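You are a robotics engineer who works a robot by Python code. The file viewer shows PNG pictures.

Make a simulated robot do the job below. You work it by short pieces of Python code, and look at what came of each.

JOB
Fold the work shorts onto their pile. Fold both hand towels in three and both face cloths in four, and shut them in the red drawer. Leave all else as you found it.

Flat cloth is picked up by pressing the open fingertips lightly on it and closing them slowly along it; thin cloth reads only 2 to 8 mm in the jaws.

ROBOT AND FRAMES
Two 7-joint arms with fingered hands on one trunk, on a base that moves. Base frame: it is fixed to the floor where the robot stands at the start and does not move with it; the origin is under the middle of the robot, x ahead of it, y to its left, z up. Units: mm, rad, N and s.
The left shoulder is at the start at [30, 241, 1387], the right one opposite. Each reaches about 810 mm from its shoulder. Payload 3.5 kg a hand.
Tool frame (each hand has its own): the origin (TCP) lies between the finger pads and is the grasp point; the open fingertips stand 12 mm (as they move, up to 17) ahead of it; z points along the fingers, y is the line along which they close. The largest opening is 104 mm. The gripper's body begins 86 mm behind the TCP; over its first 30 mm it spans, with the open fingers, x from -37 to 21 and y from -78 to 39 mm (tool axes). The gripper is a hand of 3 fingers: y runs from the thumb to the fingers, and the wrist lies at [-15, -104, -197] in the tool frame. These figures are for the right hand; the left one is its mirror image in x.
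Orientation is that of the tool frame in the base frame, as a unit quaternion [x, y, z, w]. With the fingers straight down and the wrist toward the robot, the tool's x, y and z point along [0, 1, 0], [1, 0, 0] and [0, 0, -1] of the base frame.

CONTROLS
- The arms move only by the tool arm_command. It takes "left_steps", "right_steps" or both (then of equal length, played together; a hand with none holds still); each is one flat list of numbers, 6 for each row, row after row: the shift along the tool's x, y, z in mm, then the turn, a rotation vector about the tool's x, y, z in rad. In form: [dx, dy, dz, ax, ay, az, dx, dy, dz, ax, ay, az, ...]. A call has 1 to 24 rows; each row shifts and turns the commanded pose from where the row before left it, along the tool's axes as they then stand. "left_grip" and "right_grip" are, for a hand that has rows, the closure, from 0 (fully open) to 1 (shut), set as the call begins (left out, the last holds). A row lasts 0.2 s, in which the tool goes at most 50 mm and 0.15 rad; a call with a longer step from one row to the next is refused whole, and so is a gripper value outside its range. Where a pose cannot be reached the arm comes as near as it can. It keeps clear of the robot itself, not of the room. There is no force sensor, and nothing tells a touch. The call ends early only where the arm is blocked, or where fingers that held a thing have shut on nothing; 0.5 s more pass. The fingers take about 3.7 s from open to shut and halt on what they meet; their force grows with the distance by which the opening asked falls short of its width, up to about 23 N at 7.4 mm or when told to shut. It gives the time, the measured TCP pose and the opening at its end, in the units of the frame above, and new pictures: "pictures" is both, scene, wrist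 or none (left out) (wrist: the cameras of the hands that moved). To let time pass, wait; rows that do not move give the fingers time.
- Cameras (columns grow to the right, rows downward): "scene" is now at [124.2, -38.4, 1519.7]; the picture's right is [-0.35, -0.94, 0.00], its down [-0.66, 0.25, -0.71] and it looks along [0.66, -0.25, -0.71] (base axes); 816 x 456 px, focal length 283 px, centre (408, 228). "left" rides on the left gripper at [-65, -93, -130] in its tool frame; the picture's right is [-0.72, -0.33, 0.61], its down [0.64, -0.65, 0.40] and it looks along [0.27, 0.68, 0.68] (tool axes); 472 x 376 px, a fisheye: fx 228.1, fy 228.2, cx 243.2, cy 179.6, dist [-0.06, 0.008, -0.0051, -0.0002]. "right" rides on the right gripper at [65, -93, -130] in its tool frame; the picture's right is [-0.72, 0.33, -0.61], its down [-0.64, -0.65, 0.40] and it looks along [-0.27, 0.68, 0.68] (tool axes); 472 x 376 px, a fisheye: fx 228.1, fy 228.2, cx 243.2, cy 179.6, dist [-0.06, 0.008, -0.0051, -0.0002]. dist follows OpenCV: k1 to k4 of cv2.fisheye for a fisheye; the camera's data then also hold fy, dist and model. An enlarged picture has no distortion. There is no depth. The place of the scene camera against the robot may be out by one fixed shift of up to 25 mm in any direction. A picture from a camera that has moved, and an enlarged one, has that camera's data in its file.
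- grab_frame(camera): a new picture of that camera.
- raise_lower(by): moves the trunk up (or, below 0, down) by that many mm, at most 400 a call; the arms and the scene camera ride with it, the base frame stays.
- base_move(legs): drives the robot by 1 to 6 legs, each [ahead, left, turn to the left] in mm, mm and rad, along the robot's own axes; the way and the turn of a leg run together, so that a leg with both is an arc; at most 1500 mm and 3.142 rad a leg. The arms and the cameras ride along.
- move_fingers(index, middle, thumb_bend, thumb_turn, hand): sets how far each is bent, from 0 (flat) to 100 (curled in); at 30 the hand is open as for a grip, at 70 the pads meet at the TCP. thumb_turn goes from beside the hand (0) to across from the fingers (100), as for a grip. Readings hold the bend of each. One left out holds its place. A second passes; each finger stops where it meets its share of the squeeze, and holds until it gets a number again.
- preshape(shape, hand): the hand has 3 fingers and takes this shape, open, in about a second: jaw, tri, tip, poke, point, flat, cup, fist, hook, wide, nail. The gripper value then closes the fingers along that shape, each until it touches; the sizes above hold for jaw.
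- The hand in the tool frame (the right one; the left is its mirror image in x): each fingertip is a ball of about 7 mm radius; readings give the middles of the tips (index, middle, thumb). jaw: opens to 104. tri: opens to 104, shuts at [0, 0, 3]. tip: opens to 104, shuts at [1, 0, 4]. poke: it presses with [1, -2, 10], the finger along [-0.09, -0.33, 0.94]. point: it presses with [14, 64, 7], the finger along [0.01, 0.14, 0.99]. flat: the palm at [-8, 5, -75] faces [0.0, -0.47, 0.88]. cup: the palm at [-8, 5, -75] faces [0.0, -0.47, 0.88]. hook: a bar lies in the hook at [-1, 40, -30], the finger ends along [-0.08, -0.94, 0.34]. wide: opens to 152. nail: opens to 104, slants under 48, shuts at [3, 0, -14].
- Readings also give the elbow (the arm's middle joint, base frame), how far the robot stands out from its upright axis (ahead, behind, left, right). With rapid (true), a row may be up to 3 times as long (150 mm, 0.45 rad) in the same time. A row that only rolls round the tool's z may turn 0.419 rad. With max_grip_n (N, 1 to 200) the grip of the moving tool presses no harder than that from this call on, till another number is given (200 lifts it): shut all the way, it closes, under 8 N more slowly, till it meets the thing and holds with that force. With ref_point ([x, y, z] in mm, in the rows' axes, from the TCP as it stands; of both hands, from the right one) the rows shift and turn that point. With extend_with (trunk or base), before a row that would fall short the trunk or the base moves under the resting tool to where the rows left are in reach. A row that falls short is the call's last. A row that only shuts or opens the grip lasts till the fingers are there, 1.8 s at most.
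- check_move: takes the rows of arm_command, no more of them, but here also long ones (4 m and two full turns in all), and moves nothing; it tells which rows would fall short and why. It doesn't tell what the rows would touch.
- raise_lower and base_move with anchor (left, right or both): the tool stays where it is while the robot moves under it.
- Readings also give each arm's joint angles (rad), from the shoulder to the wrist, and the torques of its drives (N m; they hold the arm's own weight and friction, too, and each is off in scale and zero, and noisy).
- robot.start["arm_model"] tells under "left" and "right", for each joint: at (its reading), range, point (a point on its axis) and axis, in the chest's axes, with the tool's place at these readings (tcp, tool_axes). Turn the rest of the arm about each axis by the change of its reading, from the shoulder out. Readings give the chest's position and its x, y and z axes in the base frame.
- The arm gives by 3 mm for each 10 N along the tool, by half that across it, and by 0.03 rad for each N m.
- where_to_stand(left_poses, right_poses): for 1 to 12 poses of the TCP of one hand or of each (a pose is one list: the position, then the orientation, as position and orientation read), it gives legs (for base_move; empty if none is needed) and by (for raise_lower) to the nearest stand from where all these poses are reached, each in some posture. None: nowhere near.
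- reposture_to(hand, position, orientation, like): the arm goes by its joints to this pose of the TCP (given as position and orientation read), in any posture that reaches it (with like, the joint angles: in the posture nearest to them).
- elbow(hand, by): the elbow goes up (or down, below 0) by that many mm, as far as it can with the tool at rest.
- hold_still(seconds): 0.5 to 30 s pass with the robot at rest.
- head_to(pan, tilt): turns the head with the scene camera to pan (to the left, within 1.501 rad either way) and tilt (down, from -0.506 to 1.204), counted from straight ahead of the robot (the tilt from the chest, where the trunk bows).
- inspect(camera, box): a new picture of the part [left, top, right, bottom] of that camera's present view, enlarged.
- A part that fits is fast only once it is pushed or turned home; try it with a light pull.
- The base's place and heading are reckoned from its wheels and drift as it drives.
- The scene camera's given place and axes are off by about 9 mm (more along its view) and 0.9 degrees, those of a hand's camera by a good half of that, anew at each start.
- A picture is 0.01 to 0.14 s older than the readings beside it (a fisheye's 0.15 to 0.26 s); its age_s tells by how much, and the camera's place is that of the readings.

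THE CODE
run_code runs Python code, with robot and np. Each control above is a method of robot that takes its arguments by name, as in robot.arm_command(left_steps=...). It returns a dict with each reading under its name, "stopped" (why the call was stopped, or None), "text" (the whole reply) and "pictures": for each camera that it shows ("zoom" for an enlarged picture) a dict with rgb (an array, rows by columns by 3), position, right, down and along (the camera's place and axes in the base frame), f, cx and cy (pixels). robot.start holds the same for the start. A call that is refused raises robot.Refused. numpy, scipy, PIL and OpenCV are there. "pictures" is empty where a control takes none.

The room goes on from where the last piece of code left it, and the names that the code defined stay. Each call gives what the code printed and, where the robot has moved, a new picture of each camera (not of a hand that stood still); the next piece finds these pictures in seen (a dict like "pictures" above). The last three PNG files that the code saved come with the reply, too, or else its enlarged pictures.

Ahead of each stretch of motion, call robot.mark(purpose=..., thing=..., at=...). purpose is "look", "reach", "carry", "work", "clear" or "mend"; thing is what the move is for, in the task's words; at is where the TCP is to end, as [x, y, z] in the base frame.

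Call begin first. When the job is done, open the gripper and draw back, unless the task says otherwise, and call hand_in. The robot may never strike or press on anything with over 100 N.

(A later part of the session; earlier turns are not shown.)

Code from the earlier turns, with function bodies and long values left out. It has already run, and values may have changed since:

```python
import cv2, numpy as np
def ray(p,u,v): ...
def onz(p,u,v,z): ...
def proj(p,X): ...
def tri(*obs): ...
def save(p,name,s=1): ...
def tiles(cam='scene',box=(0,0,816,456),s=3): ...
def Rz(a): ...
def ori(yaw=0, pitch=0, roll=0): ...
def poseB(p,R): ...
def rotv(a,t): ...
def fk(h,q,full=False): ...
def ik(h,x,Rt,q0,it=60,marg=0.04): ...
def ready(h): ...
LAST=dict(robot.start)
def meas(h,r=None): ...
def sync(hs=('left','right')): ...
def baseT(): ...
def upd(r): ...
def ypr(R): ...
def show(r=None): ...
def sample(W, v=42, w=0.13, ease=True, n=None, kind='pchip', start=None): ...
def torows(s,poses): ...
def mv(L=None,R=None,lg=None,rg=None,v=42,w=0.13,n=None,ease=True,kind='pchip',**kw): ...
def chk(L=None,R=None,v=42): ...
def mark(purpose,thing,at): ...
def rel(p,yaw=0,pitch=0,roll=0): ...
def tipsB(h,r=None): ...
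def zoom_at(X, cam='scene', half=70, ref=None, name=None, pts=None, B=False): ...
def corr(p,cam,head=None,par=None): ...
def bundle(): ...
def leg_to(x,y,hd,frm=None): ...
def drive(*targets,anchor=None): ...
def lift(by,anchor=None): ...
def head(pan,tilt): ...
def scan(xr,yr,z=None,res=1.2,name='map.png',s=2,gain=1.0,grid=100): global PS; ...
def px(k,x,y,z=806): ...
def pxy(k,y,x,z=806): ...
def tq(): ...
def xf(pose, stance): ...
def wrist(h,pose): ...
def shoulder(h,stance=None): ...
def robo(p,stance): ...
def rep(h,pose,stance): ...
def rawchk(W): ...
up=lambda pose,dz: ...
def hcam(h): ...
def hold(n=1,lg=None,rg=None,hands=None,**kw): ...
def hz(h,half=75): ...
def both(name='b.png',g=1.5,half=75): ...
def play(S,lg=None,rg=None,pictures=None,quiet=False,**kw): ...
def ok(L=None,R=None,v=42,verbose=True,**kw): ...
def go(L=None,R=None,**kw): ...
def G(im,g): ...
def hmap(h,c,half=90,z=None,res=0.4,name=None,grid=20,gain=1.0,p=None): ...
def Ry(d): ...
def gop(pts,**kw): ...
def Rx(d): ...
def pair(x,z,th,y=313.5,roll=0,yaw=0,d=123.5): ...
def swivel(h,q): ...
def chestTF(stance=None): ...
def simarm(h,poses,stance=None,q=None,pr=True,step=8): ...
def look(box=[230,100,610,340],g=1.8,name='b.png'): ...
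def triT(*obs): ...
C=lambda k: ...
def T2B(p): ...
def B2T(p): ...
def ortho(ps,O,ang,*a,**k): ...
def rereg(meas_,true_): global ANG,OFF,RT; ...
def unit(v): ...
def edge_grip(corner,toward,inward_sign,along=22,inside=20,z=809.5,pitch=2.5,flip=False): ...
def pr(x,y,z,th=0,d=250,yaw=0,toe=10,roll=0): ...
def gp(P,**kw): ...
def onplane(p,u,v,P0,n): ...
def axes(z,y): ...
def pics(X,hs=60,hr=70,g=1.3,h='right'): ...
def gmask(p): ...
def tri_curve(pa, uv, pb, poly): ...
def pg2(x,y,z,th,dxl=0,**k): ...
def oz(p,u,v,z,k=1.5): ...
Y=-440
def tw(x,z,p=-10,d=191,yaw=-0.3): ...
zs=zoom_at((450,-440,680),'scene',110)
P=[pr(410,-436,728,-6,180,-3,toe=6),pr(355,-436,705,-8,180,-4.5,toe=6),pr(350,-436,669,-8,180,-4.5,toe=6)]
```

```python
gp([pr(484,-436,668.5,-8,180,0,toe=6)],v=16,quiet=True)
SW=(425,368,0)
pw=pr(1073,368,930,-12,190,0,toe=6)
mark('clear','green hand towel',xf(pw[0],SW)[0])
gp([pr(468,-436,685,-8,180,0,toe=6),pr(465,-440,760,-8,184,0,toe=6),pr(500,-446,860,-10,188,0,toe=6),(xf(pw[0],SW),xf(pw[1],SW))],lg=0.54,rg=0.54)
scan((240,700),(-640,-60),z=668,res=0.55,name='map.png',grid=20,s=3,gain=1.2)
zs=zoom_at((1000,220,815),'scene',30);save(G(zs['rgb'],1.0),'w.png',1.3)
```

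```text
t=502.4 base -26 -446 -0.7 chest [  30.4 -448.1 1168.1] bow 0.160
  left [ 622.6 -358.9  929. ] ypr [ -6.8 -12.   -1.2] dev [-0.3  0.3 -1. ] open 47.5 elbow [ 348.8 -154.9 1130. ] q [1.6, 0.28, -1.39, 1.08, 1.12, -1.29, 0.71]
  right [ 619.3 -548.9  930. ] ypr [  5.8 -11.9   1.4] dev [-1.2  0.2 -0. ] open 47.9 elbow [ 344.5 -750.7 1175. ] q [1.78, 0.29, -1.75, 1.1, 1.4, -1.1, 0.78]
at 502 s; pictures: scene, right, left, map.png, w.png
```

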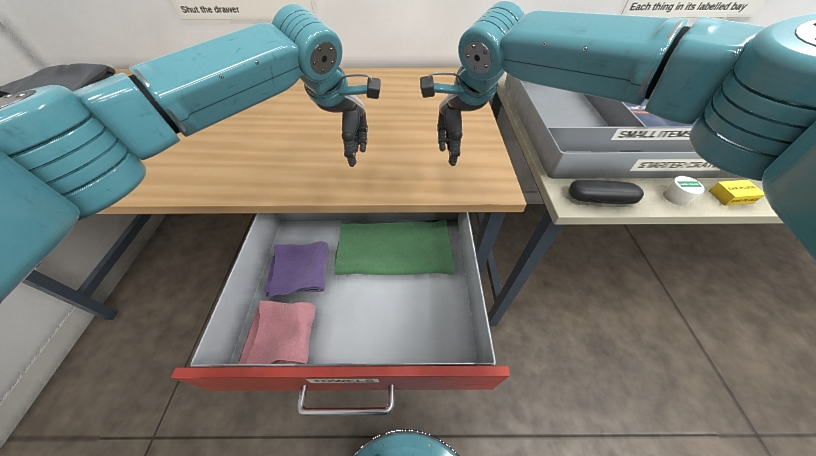

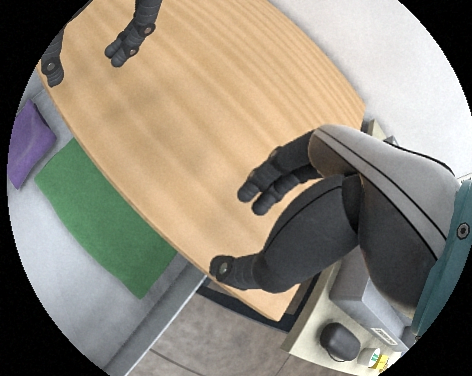

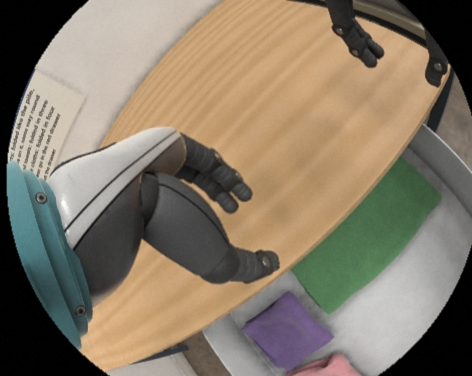

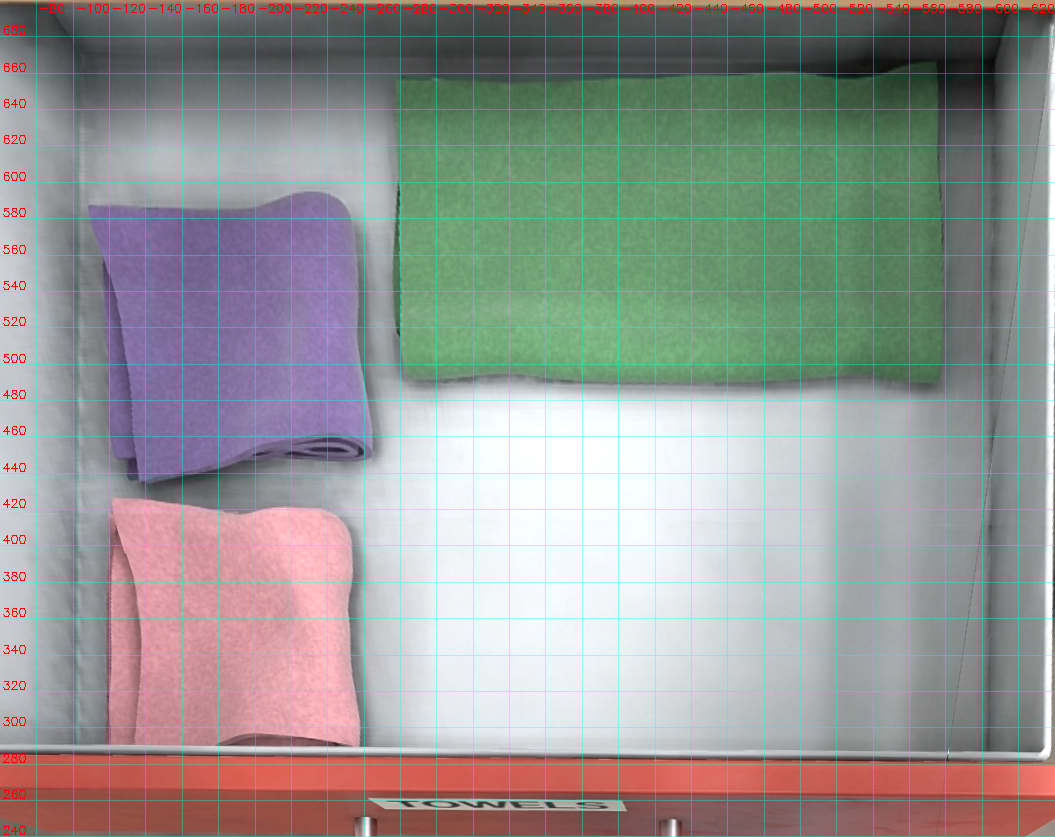

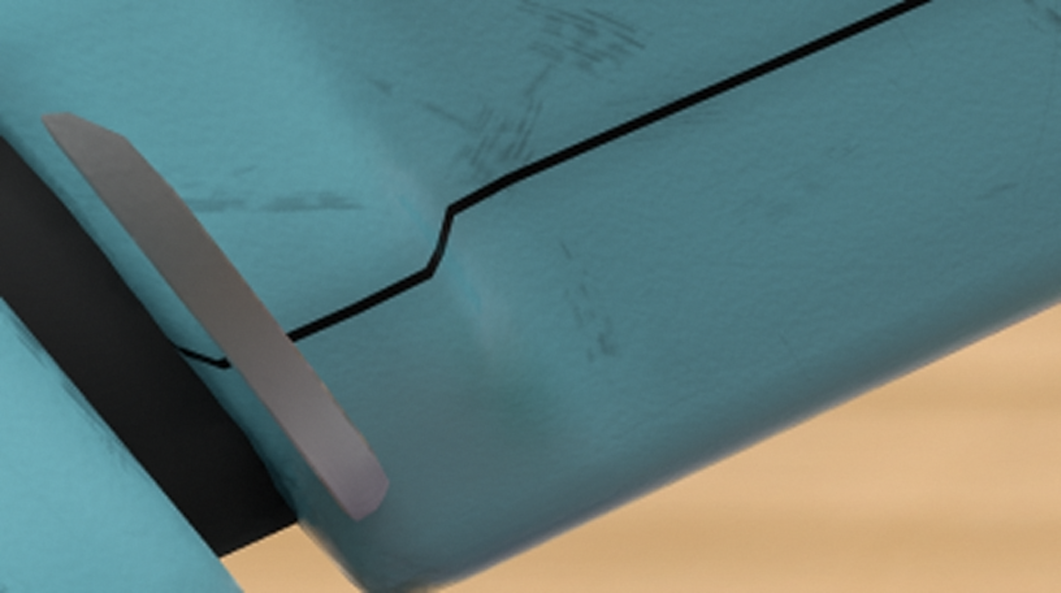

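```python
mark('reach','white hand towel',pw[0][0])
drive((15,70,0),SW)
scan((560,1300),(0,950),z=816,res=0.8,name='map.png',grid=50,s=3)
```

```text
t=508.3 base 419 377 -0.5 chest [ 475.8  376.5 1168.1] bow 0.160
  left [1067.4  467.6  928.6] ypr [ -6.6 -12.   -1.4] dev [0. 0. 0.] open 47.5 elbow [ 792.5  670.5 1130. ] q [1.6, 0.28, -1.39, 1.08, 1.12, -1.29, 0.71]
  right [1065.6  277.7  930.1] ypr [  5.9 -11.9   1.4] dev [0. 0. 0.] open 47.9 elbow [ 791.4   74.9 1175. ] q [1.78, 0.29, -1.75, 1.1, 1.4, -1.1, 0.78]
at 508 s; pictures: scene, right, left, map.png
```

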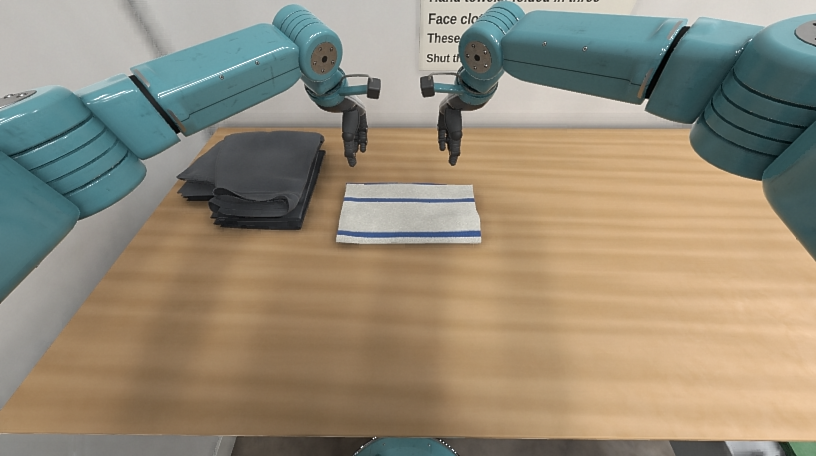

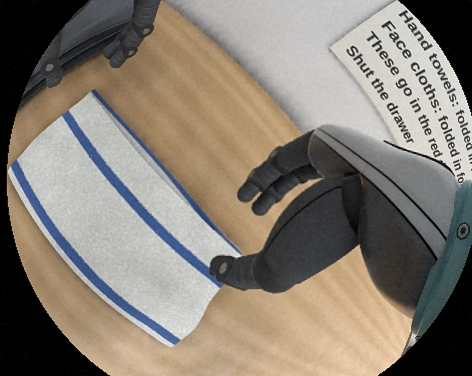

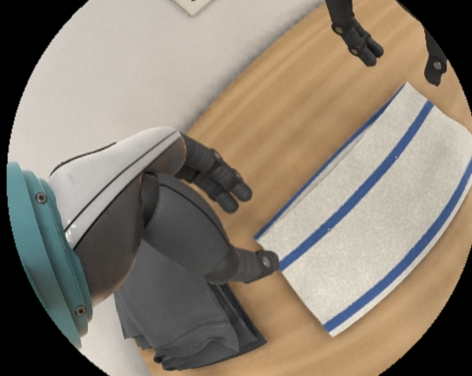

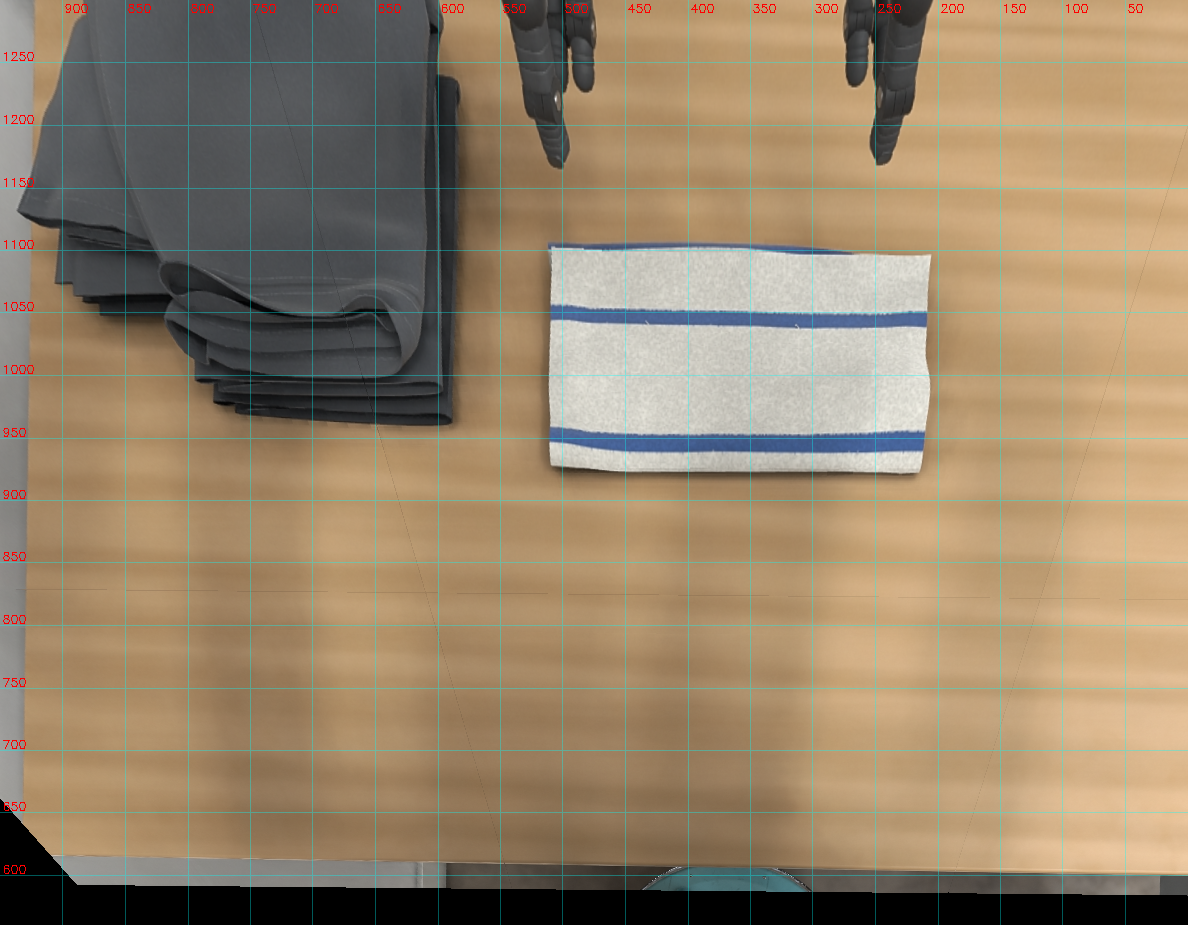

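```python
mark('reach','white hand towel',(1082,454,866))
gp([pr(1081,359,866,-12,190,-0.8,toe=6)])
a=hmap('left',(1070,454),80,z=812,gain=1.1);b=hmap('right',(1070,264),80,z=812,gain=1.1)
save(np.hstack([a,b]),'h.png',1.3)
zs=zoom_at((1080,760,860),'scene',100);save(G(zs['rgb'],2.0),'s.png',1.4)
```

```text
t=509.3 base 419 377 -0.5 chest [ 475.9  376.6 1168.1] bow 0.160
  left [1082.2  454.   866.2] ypr [ -7.1 -11.9  -1.2] dev [-0.1  0.   0.2] open 47.5 elbow [ 792.1  637.8 1101. ] q [1.5, 0.17, -1.4, 0.87, 1.07, -1.15, 0.64]
  right [1079.5  264.1  866. ] ypr [  5.4 -11.9   1.5] dev [-0.2  0.1  0. ] open 47.9 elbow [ 792.1   86.  1136. ] q [1.65, 0.25, -1.75, 0.95, 1.36, -1.0, 0.71]
at 509 s; pictures: scene, right, left, h.png, s.png
```

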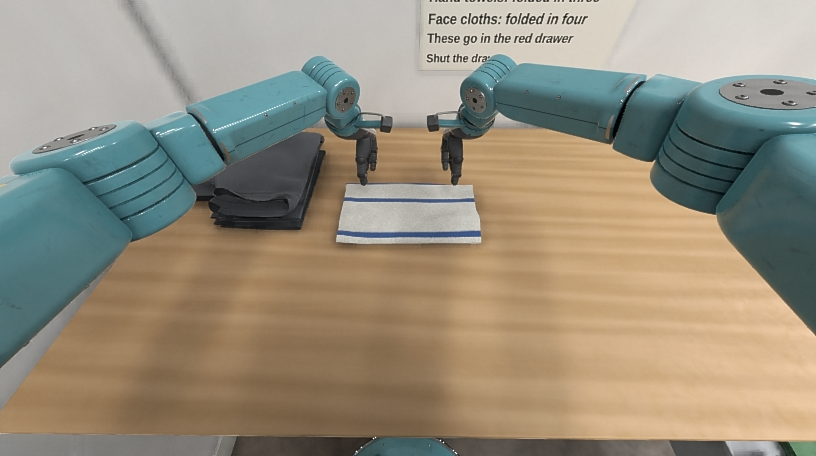

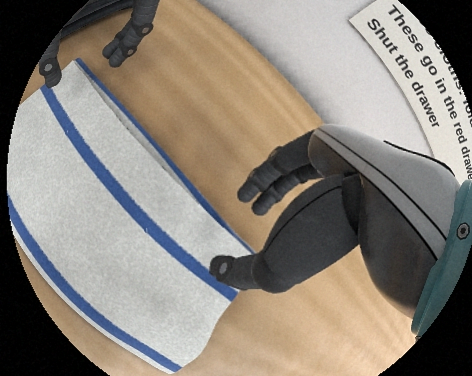

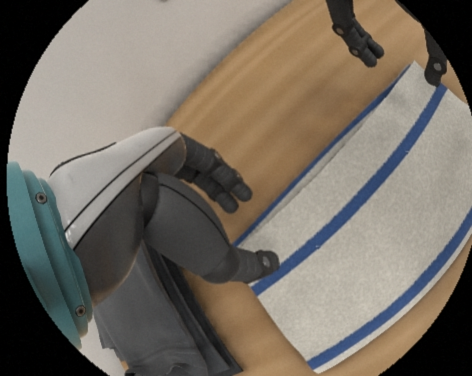

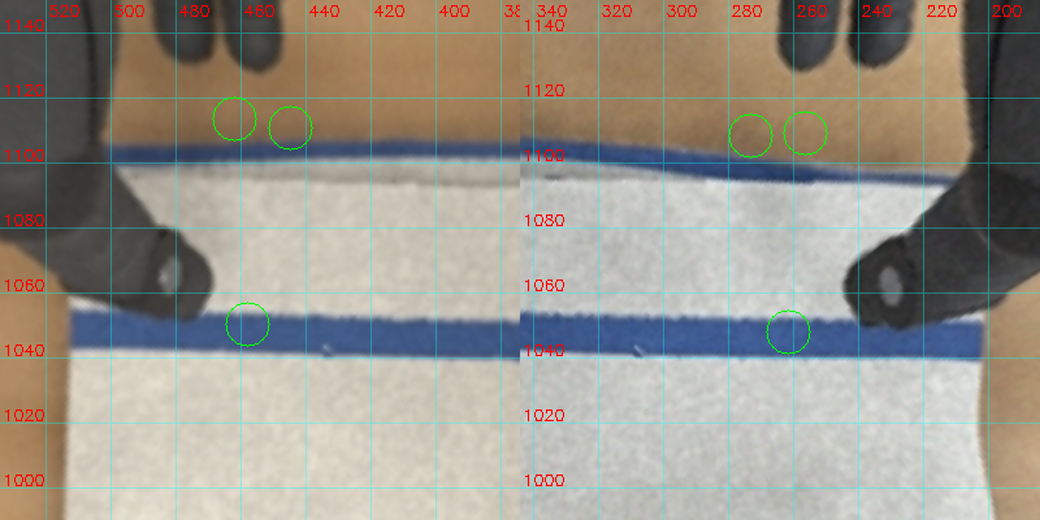

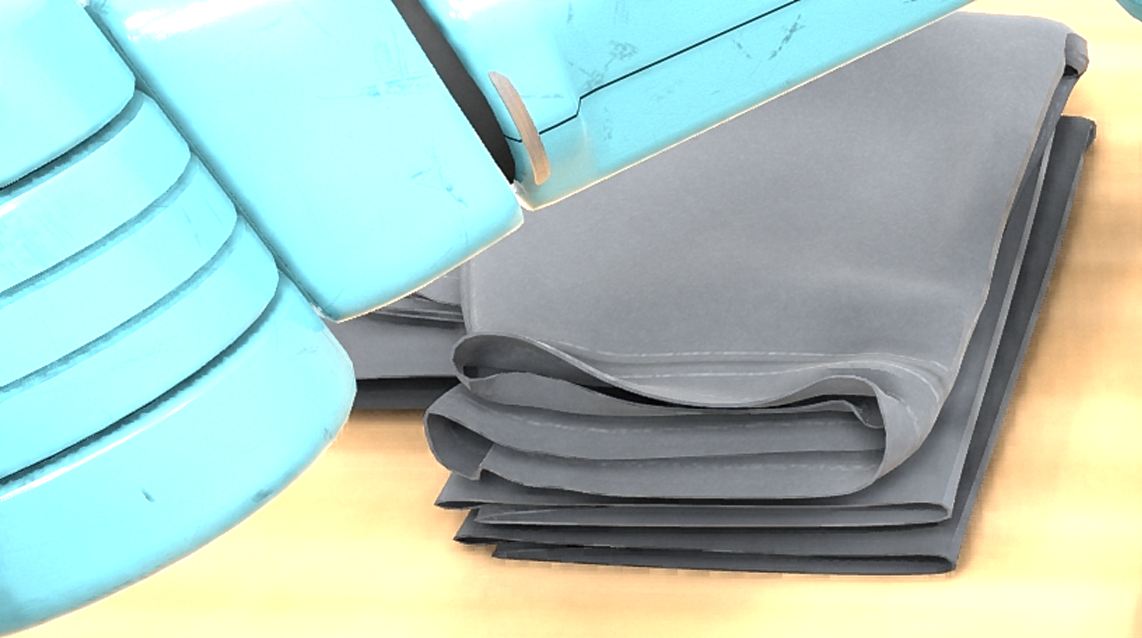

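```python
mark('reach','white hand towel',(1086,454,816))
gp([pr(1083.5,359,840,-12,190,-1.7,toe=6),pr(1083,359,816.5,-12,190,-1.7,toe=6)],v=22,quiet=True)
gp([pr(1082,359,814,-12,190,-1.7,toe=6)],n=10,lg=1,rg=1,max_grip_n=18)
print(LAST['left_fingertips'],LAST['right_fingertips'])
mark('carry','white hand towel',(1070,454,870))
gp([pr(1071,359,870,-12,191,-1.2,toe=6)],v=16)
both('b.png',1.1,100)
zs=zoom_at((1030,359,830),'scene',90);save(G(zs['rgb'],1.1),'s.png',1.3)
```

```text
t=515.1 base 419 377 -0.5 chest [ 475.   376.5 1168.3] bow 0.159
  left [1084.9  453.5  817.4] ypr [ -8.  -11.8  -1.3] dev [ 0.1 -0.5  3.4] open 0.0 elbow [ 787.6  617.5 1078. ] q [1.42, 0.1, -1.4, 0.72, 1.05, -1.04, 0.56]
  right [1079.5  264.1  816.7] ypr [  4.4 -11.9   1.4] dev [0.3 0.  2.7] open 0.0 elbow [ 790.   101.4 1110. ] q [1.57, 0.2, -1.79, 0.84, 1.35, -0.91, 0.71]
[[-5.3, -0.1, 2.9], [10.9, 1.6, 4.3], [-1.1, -18.0, 2.8]] [[7.1, 2.1, 3.5], [-11.1, 4.5, 3.9], [0.5, -13.7, 3.0]]
t=516.6 base 419 377 -0.5 chest [ 476.   376.5 1168.1] bow 0.160
  left [1072.9  454.4  870.1] ypr [ -7.4 -12.   -1.2] dev [-0.1 -0.   0.1] open 0.0 elbow [ 791.5  649.5 1102. ] q [1.51, 0.21, -1.42, 0.96, 1.08, -1.17, 0.68]
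  right [1068.8  264.   870.2] ypr [  4.8 -11.9   1.4] dev [-0.2  0.4  0.2] open 0.0 elbow [ 790.5   74.5 1142. ] q [1.67, 0.29, -1.77, 1.05, 1.34, -1.01, 0.79]
at 517 s; pictures: scene, right, left, b.png, s.png
```

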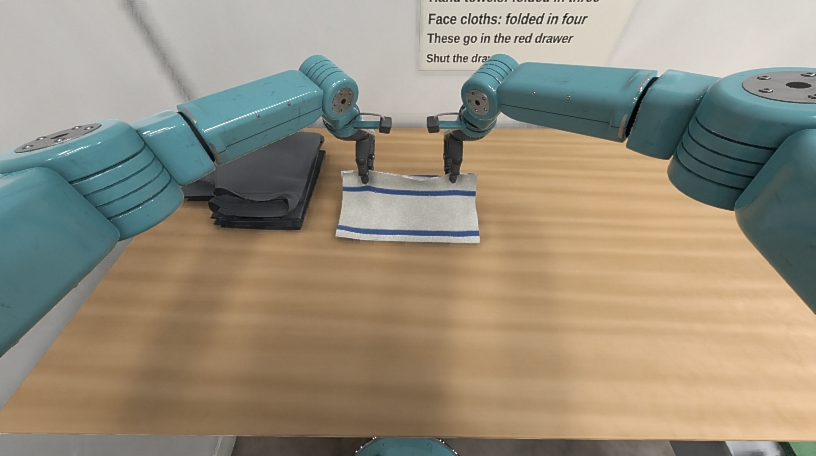

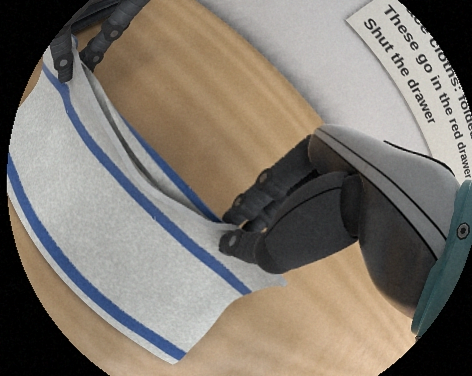

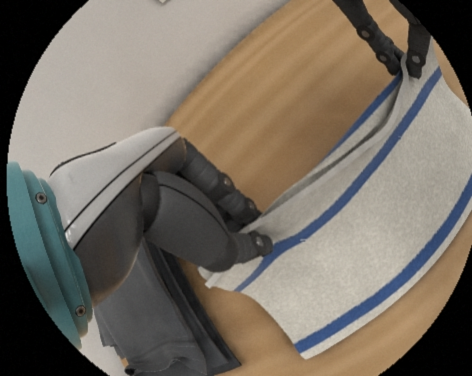

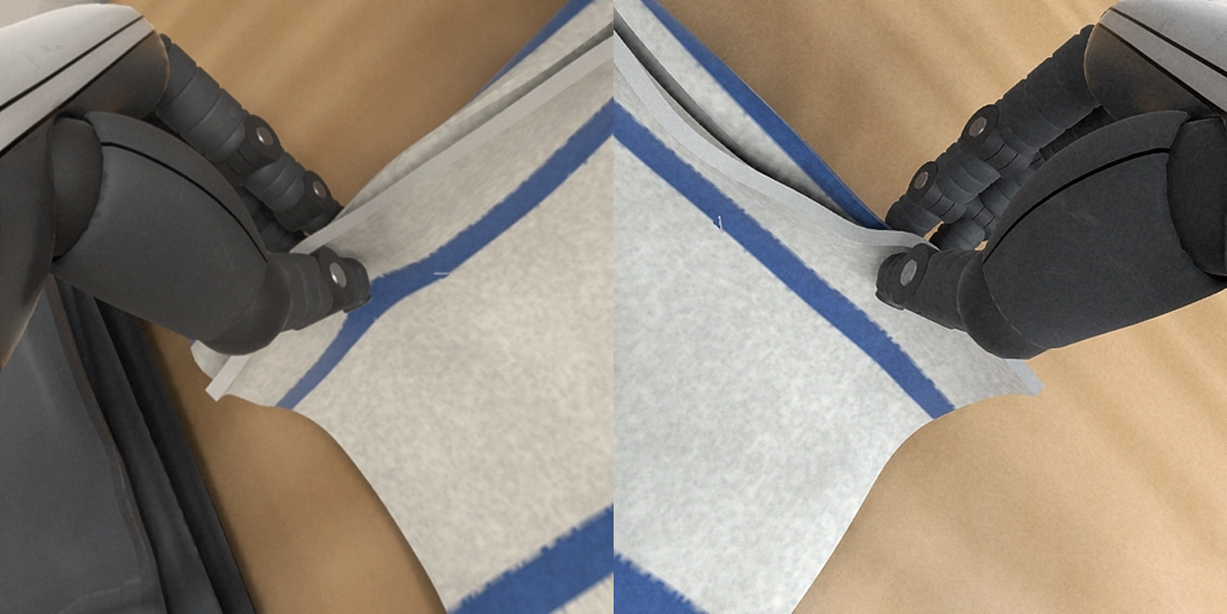

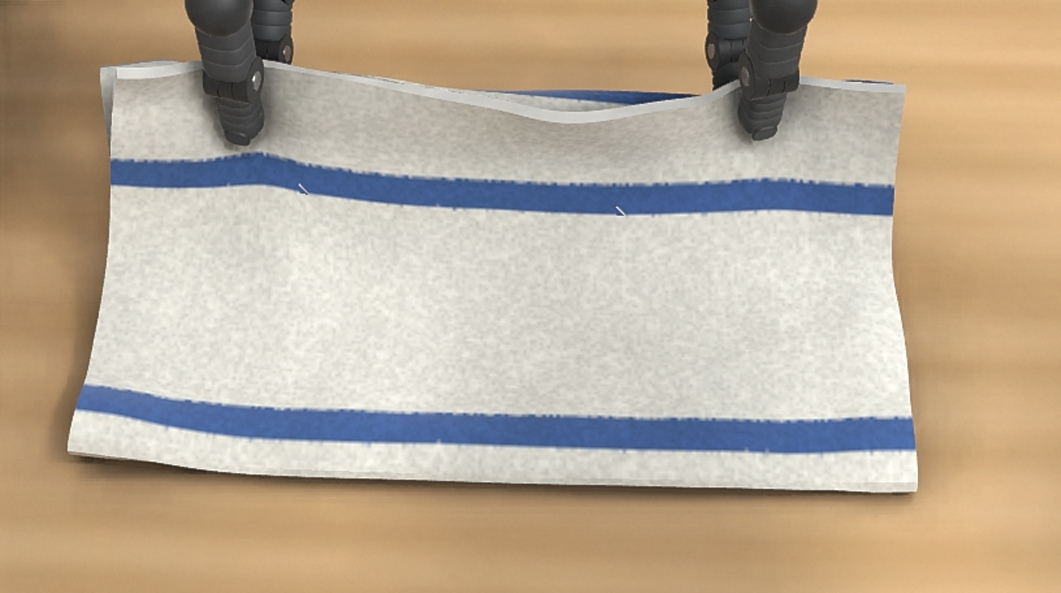

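```python
mark('carry','white hand towel',(890,468,1000))
gp([pr(1035,361,930,-12,191,-1,toe=6),pr(965,367,985,-11,191,-0.7,toe=6),pr(895,373,1002,-10,191,-0.5,toe=6)],v=30)
both('b.png',1.1,110)
zs=zoom_at((895,373,915),'scene',130);save(G(zs['rgb'],1.1),'s.png',1.3)
scan((560,1300),(500,960),z=870,res=0.6,name='map.png',grid=50,s=3,gain=1.7)
print(LAST['left_fingertips'],LAST['right_fingertips'])
```

```text
t=518.9 base 419 377 -0.5 chest [ 476.4  376.5 1167.2] bow 0.161
  left [ 895.9  467.9 1002.7] ypr [-6.5 -9.9 -1.1] dev [ 0.1 -0.6  0.7] open 0.0 elbow [ 763.9  759.4 1154. ] q [1.67, 0.59, -1.32, 2.02, 1.16, -1.64, 1.26]
  right [ 894.5  278.1 1001.9] ypr [ 5.6 -9.8  1.1] dev [ 0.4  0.6 -0.1] open 0.0 elbow [ 747.7  -15.  1235. ] q [2.02, 0.61, -1.73, 2.03, 1.32, -1.34, 1.37]
[[-6.2, 0.0, 3.0], [11.3, 1.0, 2.7], [-1.1, -18.0, 2.8]] [[7.1, 2.1, 3.5], [-11.1, 4.5, 3.9], [0.5, -13.7, 3.0]]
at 520 s; pictures: scene, right, left, b.png, s.png, map.png
```

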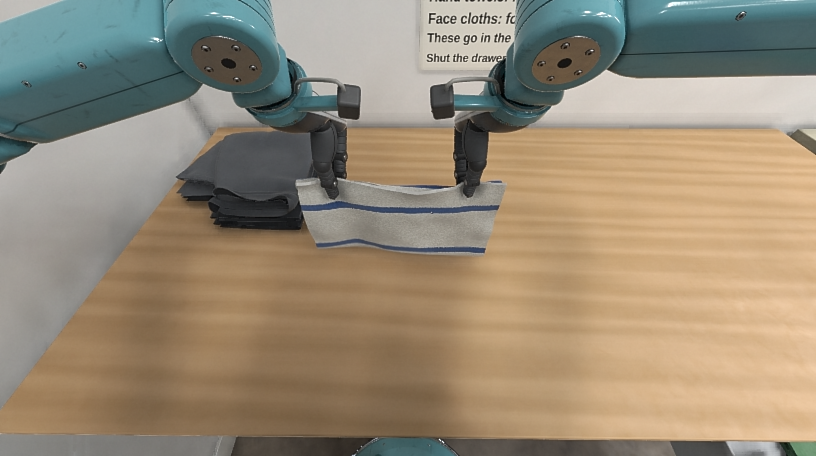

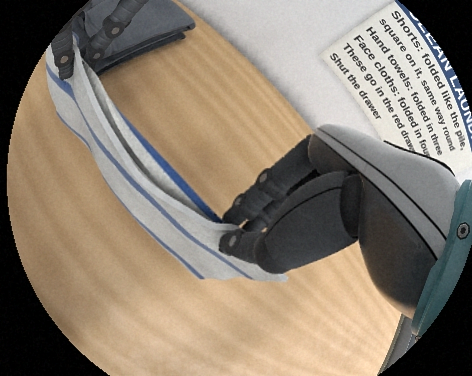

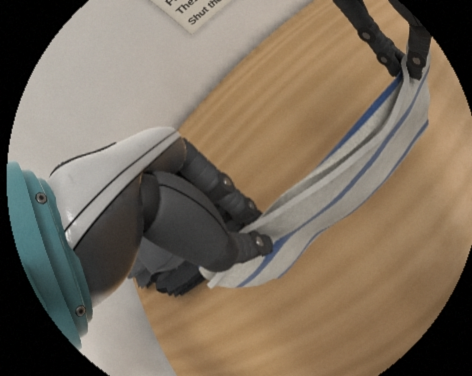

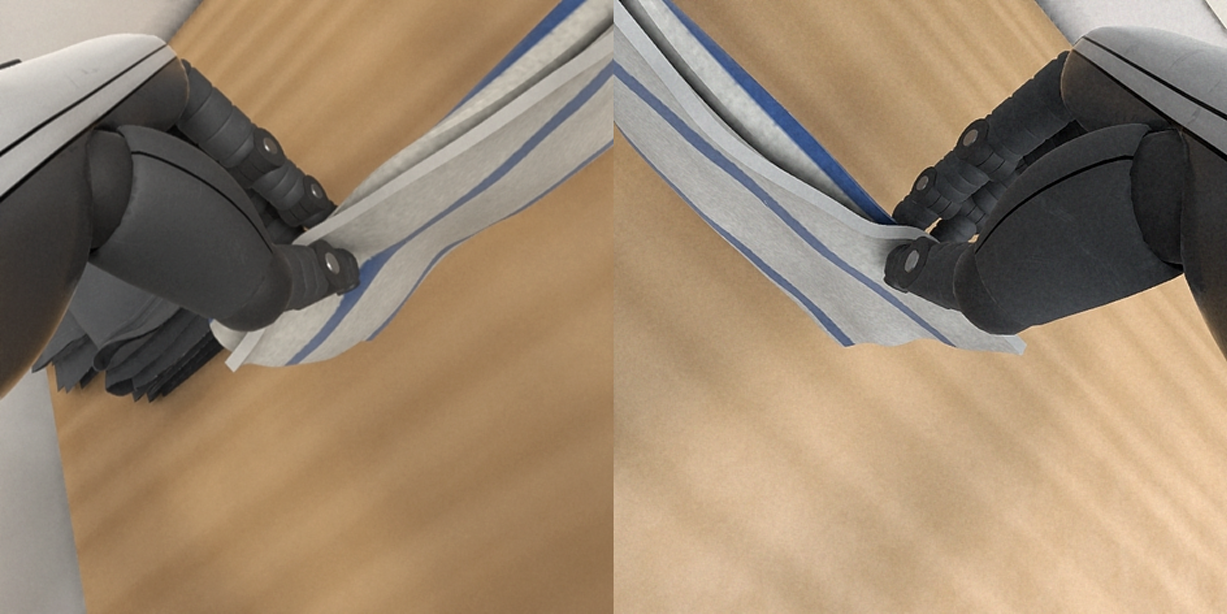

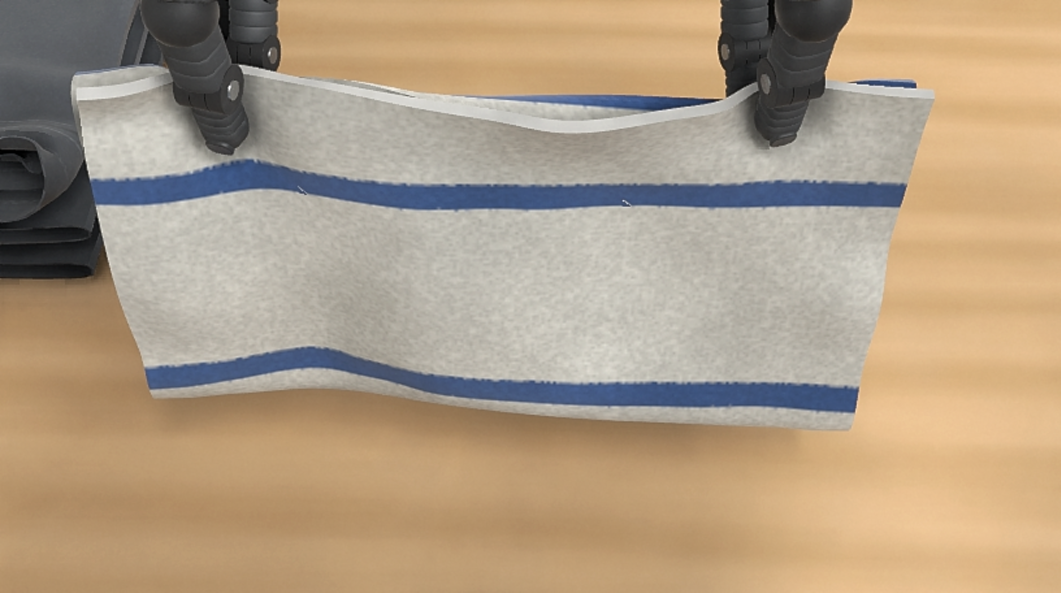

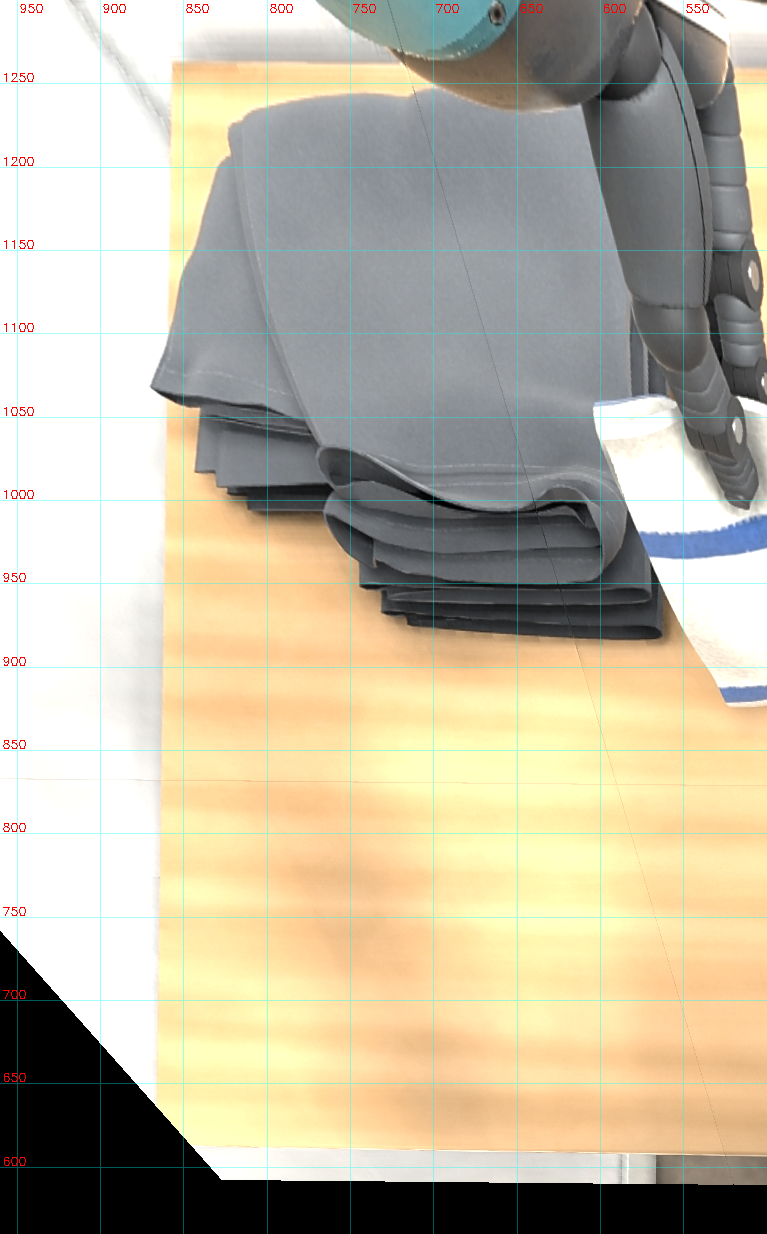

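```python
rereg([(602,0),(618,930)],[(597,6),(597,936.1)])
mark('carry','white hand towel',(370,-340,1000))
drive((10,110,0),(-105,-436,0))
scan((200,700),(-700,-20),z=763,res=0.6,name='map.png',grid=50)
hmap('right',(380,-500),170,z=763,res=0.4,name='h.png',gain=1.2,grid=50);
```

```text
ANG -0.4137 OFF [ 1.3 21.6  0. ] res [[ 0. -0.]
 [ 0.  0.]] base [408. 379.] 0.5
t=525.4 base -99 -451 0.0 chest [ -41.6 -450.4 1167.2] bow 0.161
  left [ 377.5 -356.9 1001.7] ypr [-6.3 -9.9 -1.1] dev [0. 0. 0.] open 0.0 elbow [ 244.7  -65.7 1153. ] q [1.66, 0.59, -1.32, 2.02, 1.16, -1.64, 1.26]
  right [ 376.7 -547.1 1001.8] ypr [ 5.8 -9.9  1.1] dev [0. 0. 0.] open 0.0 elbow [ 231.4 -841.5 1234. ] q [2.02, 0.61, -1.73, 2.03, 1.32, -1.34, 1.37]
at 526 s; pictures: scene, right, left, map.png, h.png
```

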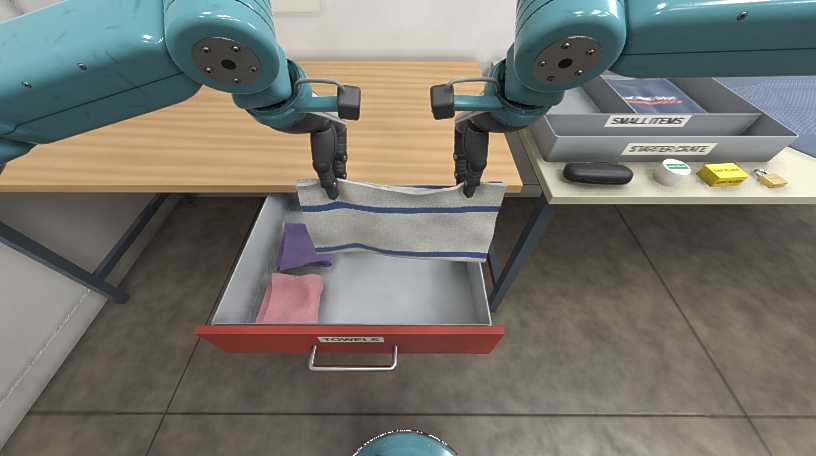

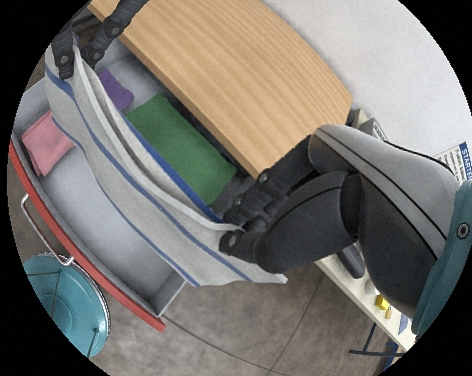

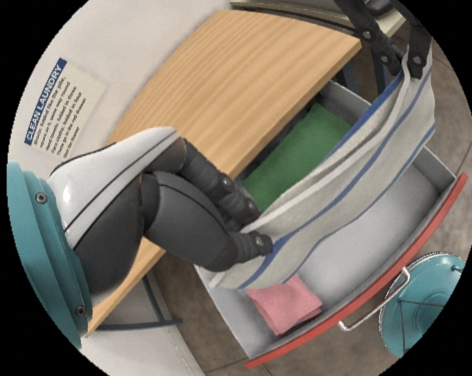

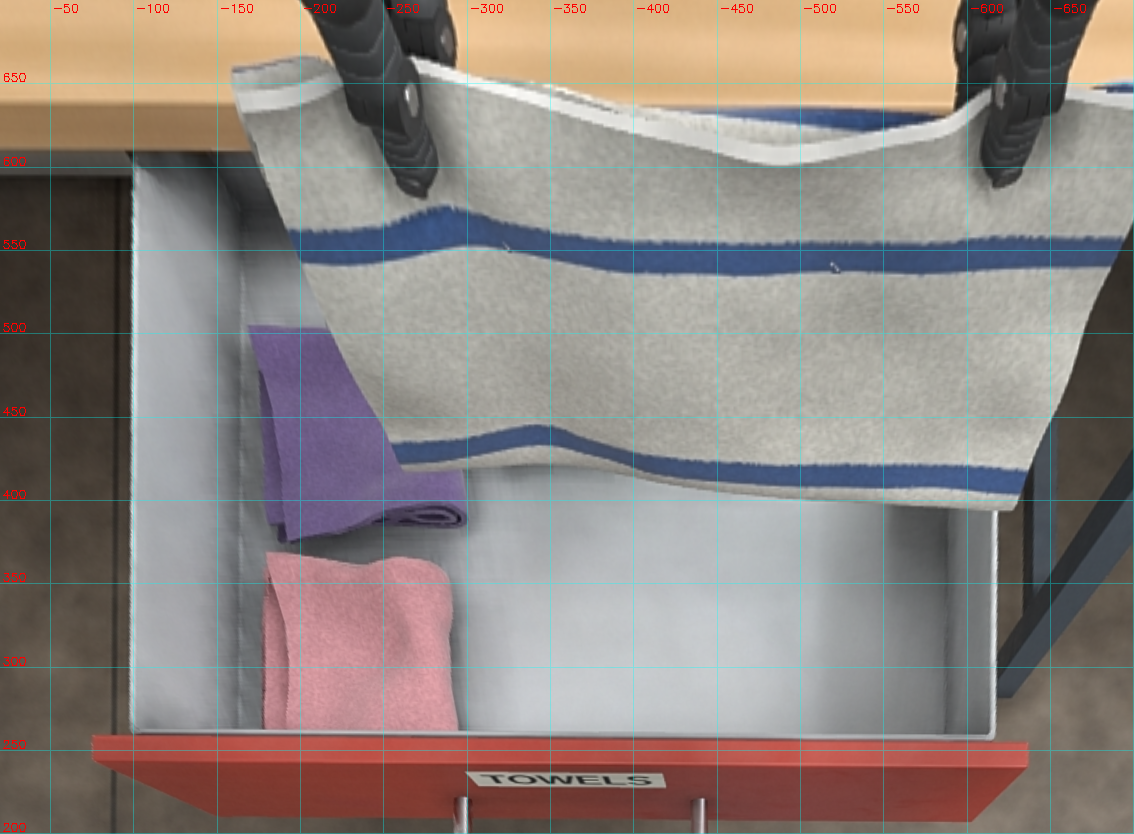

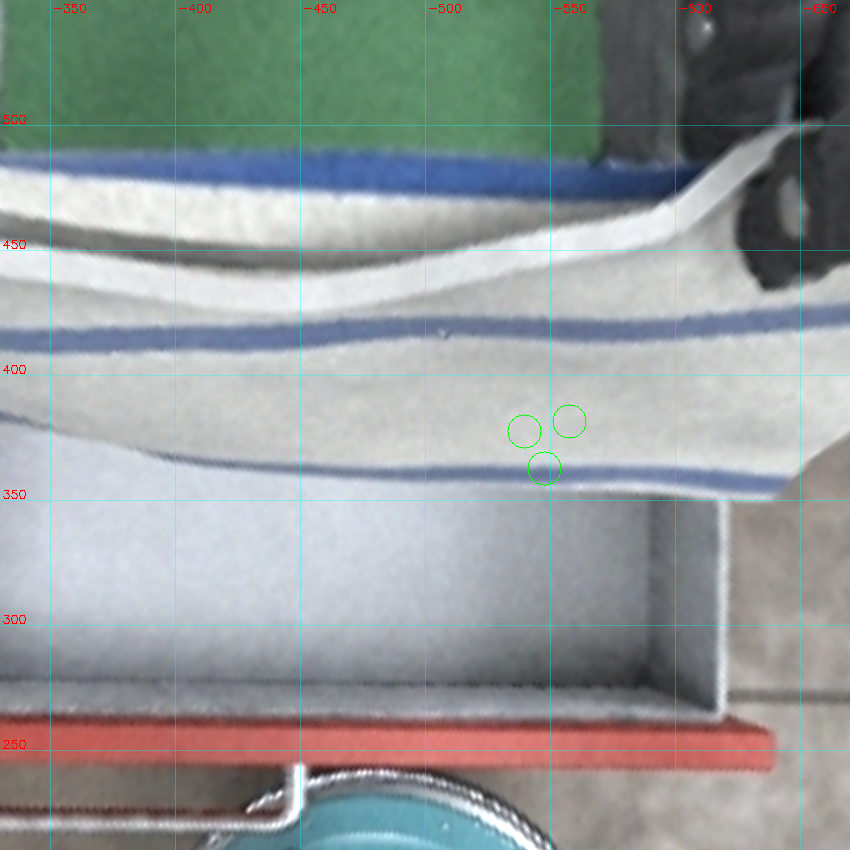

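```python
mark('carry','white hand towel',(443,-348,680))
Y=-443
P=[tw(335,945,yaw=0.6),tw(305,870,yaw=1.2),tw(303,822,yaw=1.2),tw(350,803,yaw=1),tw(402,762,yaw=0.5),tw(432,716,yaw=0),tw(441,688,yaw=-0.5)]
gp(P,v=28)
scan((240,700),(-640,-60),z=668,res=0.55,name='map.png',grid=20,s=3,gain=1.1)
a=hmap('left',(370,-350),120,z=668,gain=1.1);b=hmap('right',(370,-540),120,z=668,gain=1.1)
save(np.hstack([a,b]),'h.png')
```

```text
t=529.6 base -99 -452 0.0 chest [ -42.2 -451.4 1167.4] bow 0.160
  left [ 440.4 -348.7  688.4] ypr [ -6.2 -10.1  -0.9] dev [-1.5 -1.2  0.4] open 0.0 elbow [ 224.7 -117.1 1016. ] q [1.2, 0.41, -1.66, 1.35, 0.68, -0.94, 1.17]
  right [ 439.1 -539.1  688.4] ypr [ 5.7 -9.9  1.1] dev [-1.1 -0.6  0.4] open 0.0 elbow [ 253.8 -760.7 1062. ] q [1.42, 0.31, -2.03, 1.33, 0.8, -0.8, 1.43]
at 530 s; pictures: scene, right, left, map.png, h.png
```

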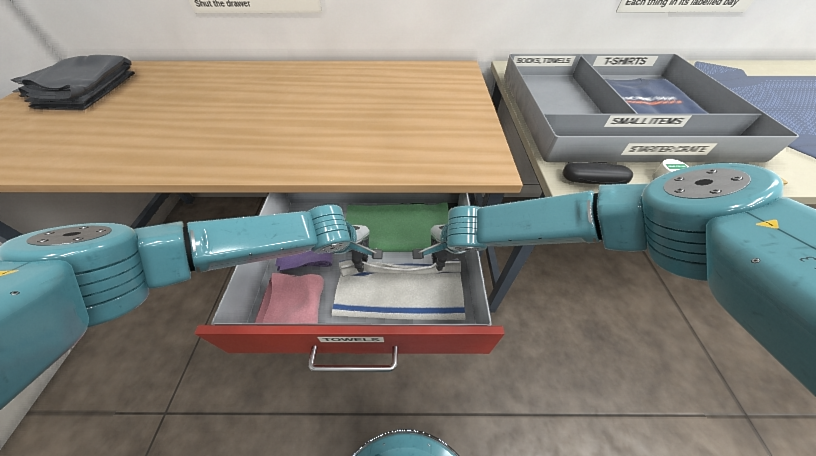

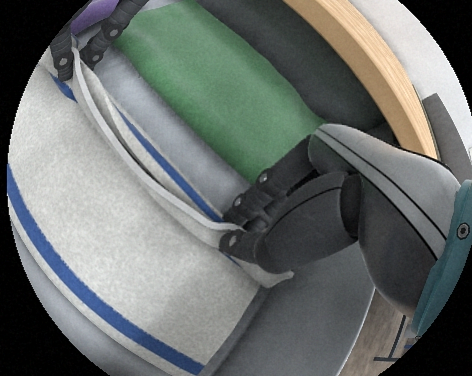

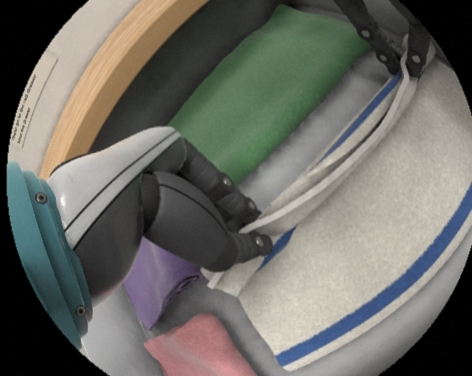

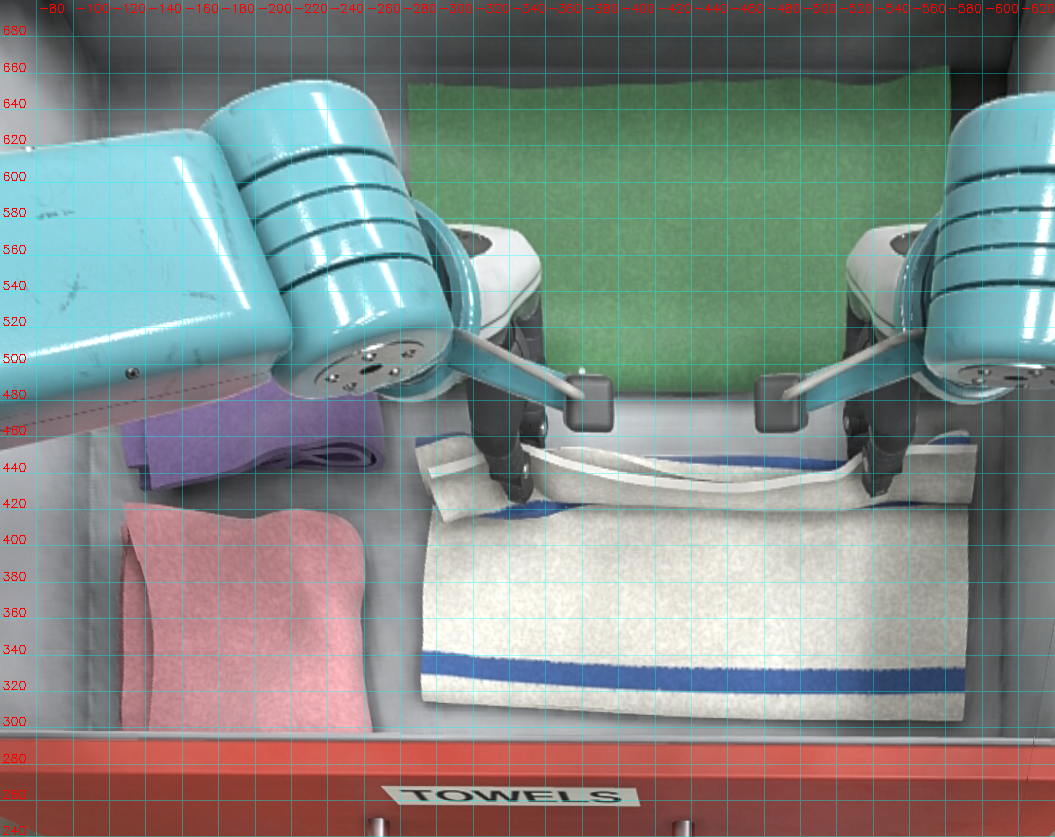

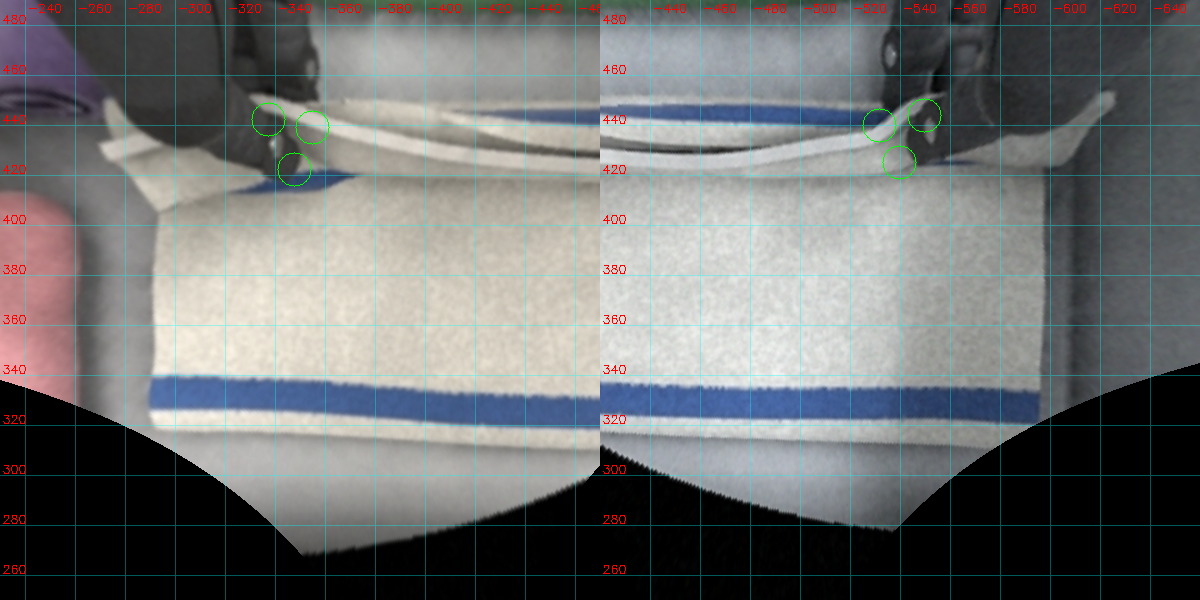

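```python
gp([tw(449,675,yaw=-1.2),tw(446,672,yaw=-1.2),tw(426,672,yaw=-0.5)],v=10,quiet=True)
mark('clear','white hand towel',(400,-348,760))
gp([tw(431,678,yaw=-0.5)],n=5,lg=0.58,rg=0.58,quiet=True)
gp([tw(432,702,-8,yaw=-0.5),tw(420,760,0,yaw=0)],v=22)
a=hmap('left',(400,-340),130,z=668,gain=1.1);b=hmap('right',(400,-540),130,z=668,gain=1.1)
save(np.hstack([a,b]),'h.png')
scan((240,700),(-640,-60),z=668,res=0.55,name='map.png',grid=20,s=3,gain=1.1)
```

```text
!! , tilt: [0.0, 0.88]
stopped in row 3 (left hand): the held thing left the tool; the commanded pose is now the measured one
STOPPED: stopped in row 3 (left hand): the held thing left the tool; the commanded pose is now the measured one
t=533.7 base -99 -452 0.0 chest [ -41.7 -451.4 1167.1] bow 0.161
  left [ 429.4 -348.1  726.3] ypr [-6.3 -4.5 -0.4] dev [  9.4  -0.6 -33.7] open 43.2 elbow [ 218.   -89.5 1025. ] q [1.22, 0.51, -1.64, 1.59, 0.52, -1.04, 1.3]
  right [ 428.5 -539.3  726.4] ypr [ 5.6 -4.7  0.4] dev [  8.5  -0.8 -33.6] open 44.6 elbow [ 253.5 -784.9 1079. ] q [1.48, 0.4, -2.02, 1.57, 0.63, -0.93, 1.59]
Traceback (most recent call last):
  File "code64", line 5, in gp
    def gp(P,**kw): return go([p[0] for p in P],[p[1] for p in P],**kw)
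                           ~~^^^^^^^^^^^^^^^^^^^^^^^^^^^^^^^^^^^^^^^^^^
  File "code36", line 29, in go
    return mv(L,R,**kw)
  File "code9", line 78, in mv
    return play(sample(W,v,w,ease,n,kind),lg,rg,**kw)
  File "code36", line 14, in play
    print('!!',r['text'].split('head pan')[-1][:700]);show(r);sync(S.keys());raise RuntimeError('short')
                                                                             ^^^^^^^^^^^^^^^^^^^^^^^^^^^
RuntimeError: short
at 534 s; pictures: scene, right, left
```

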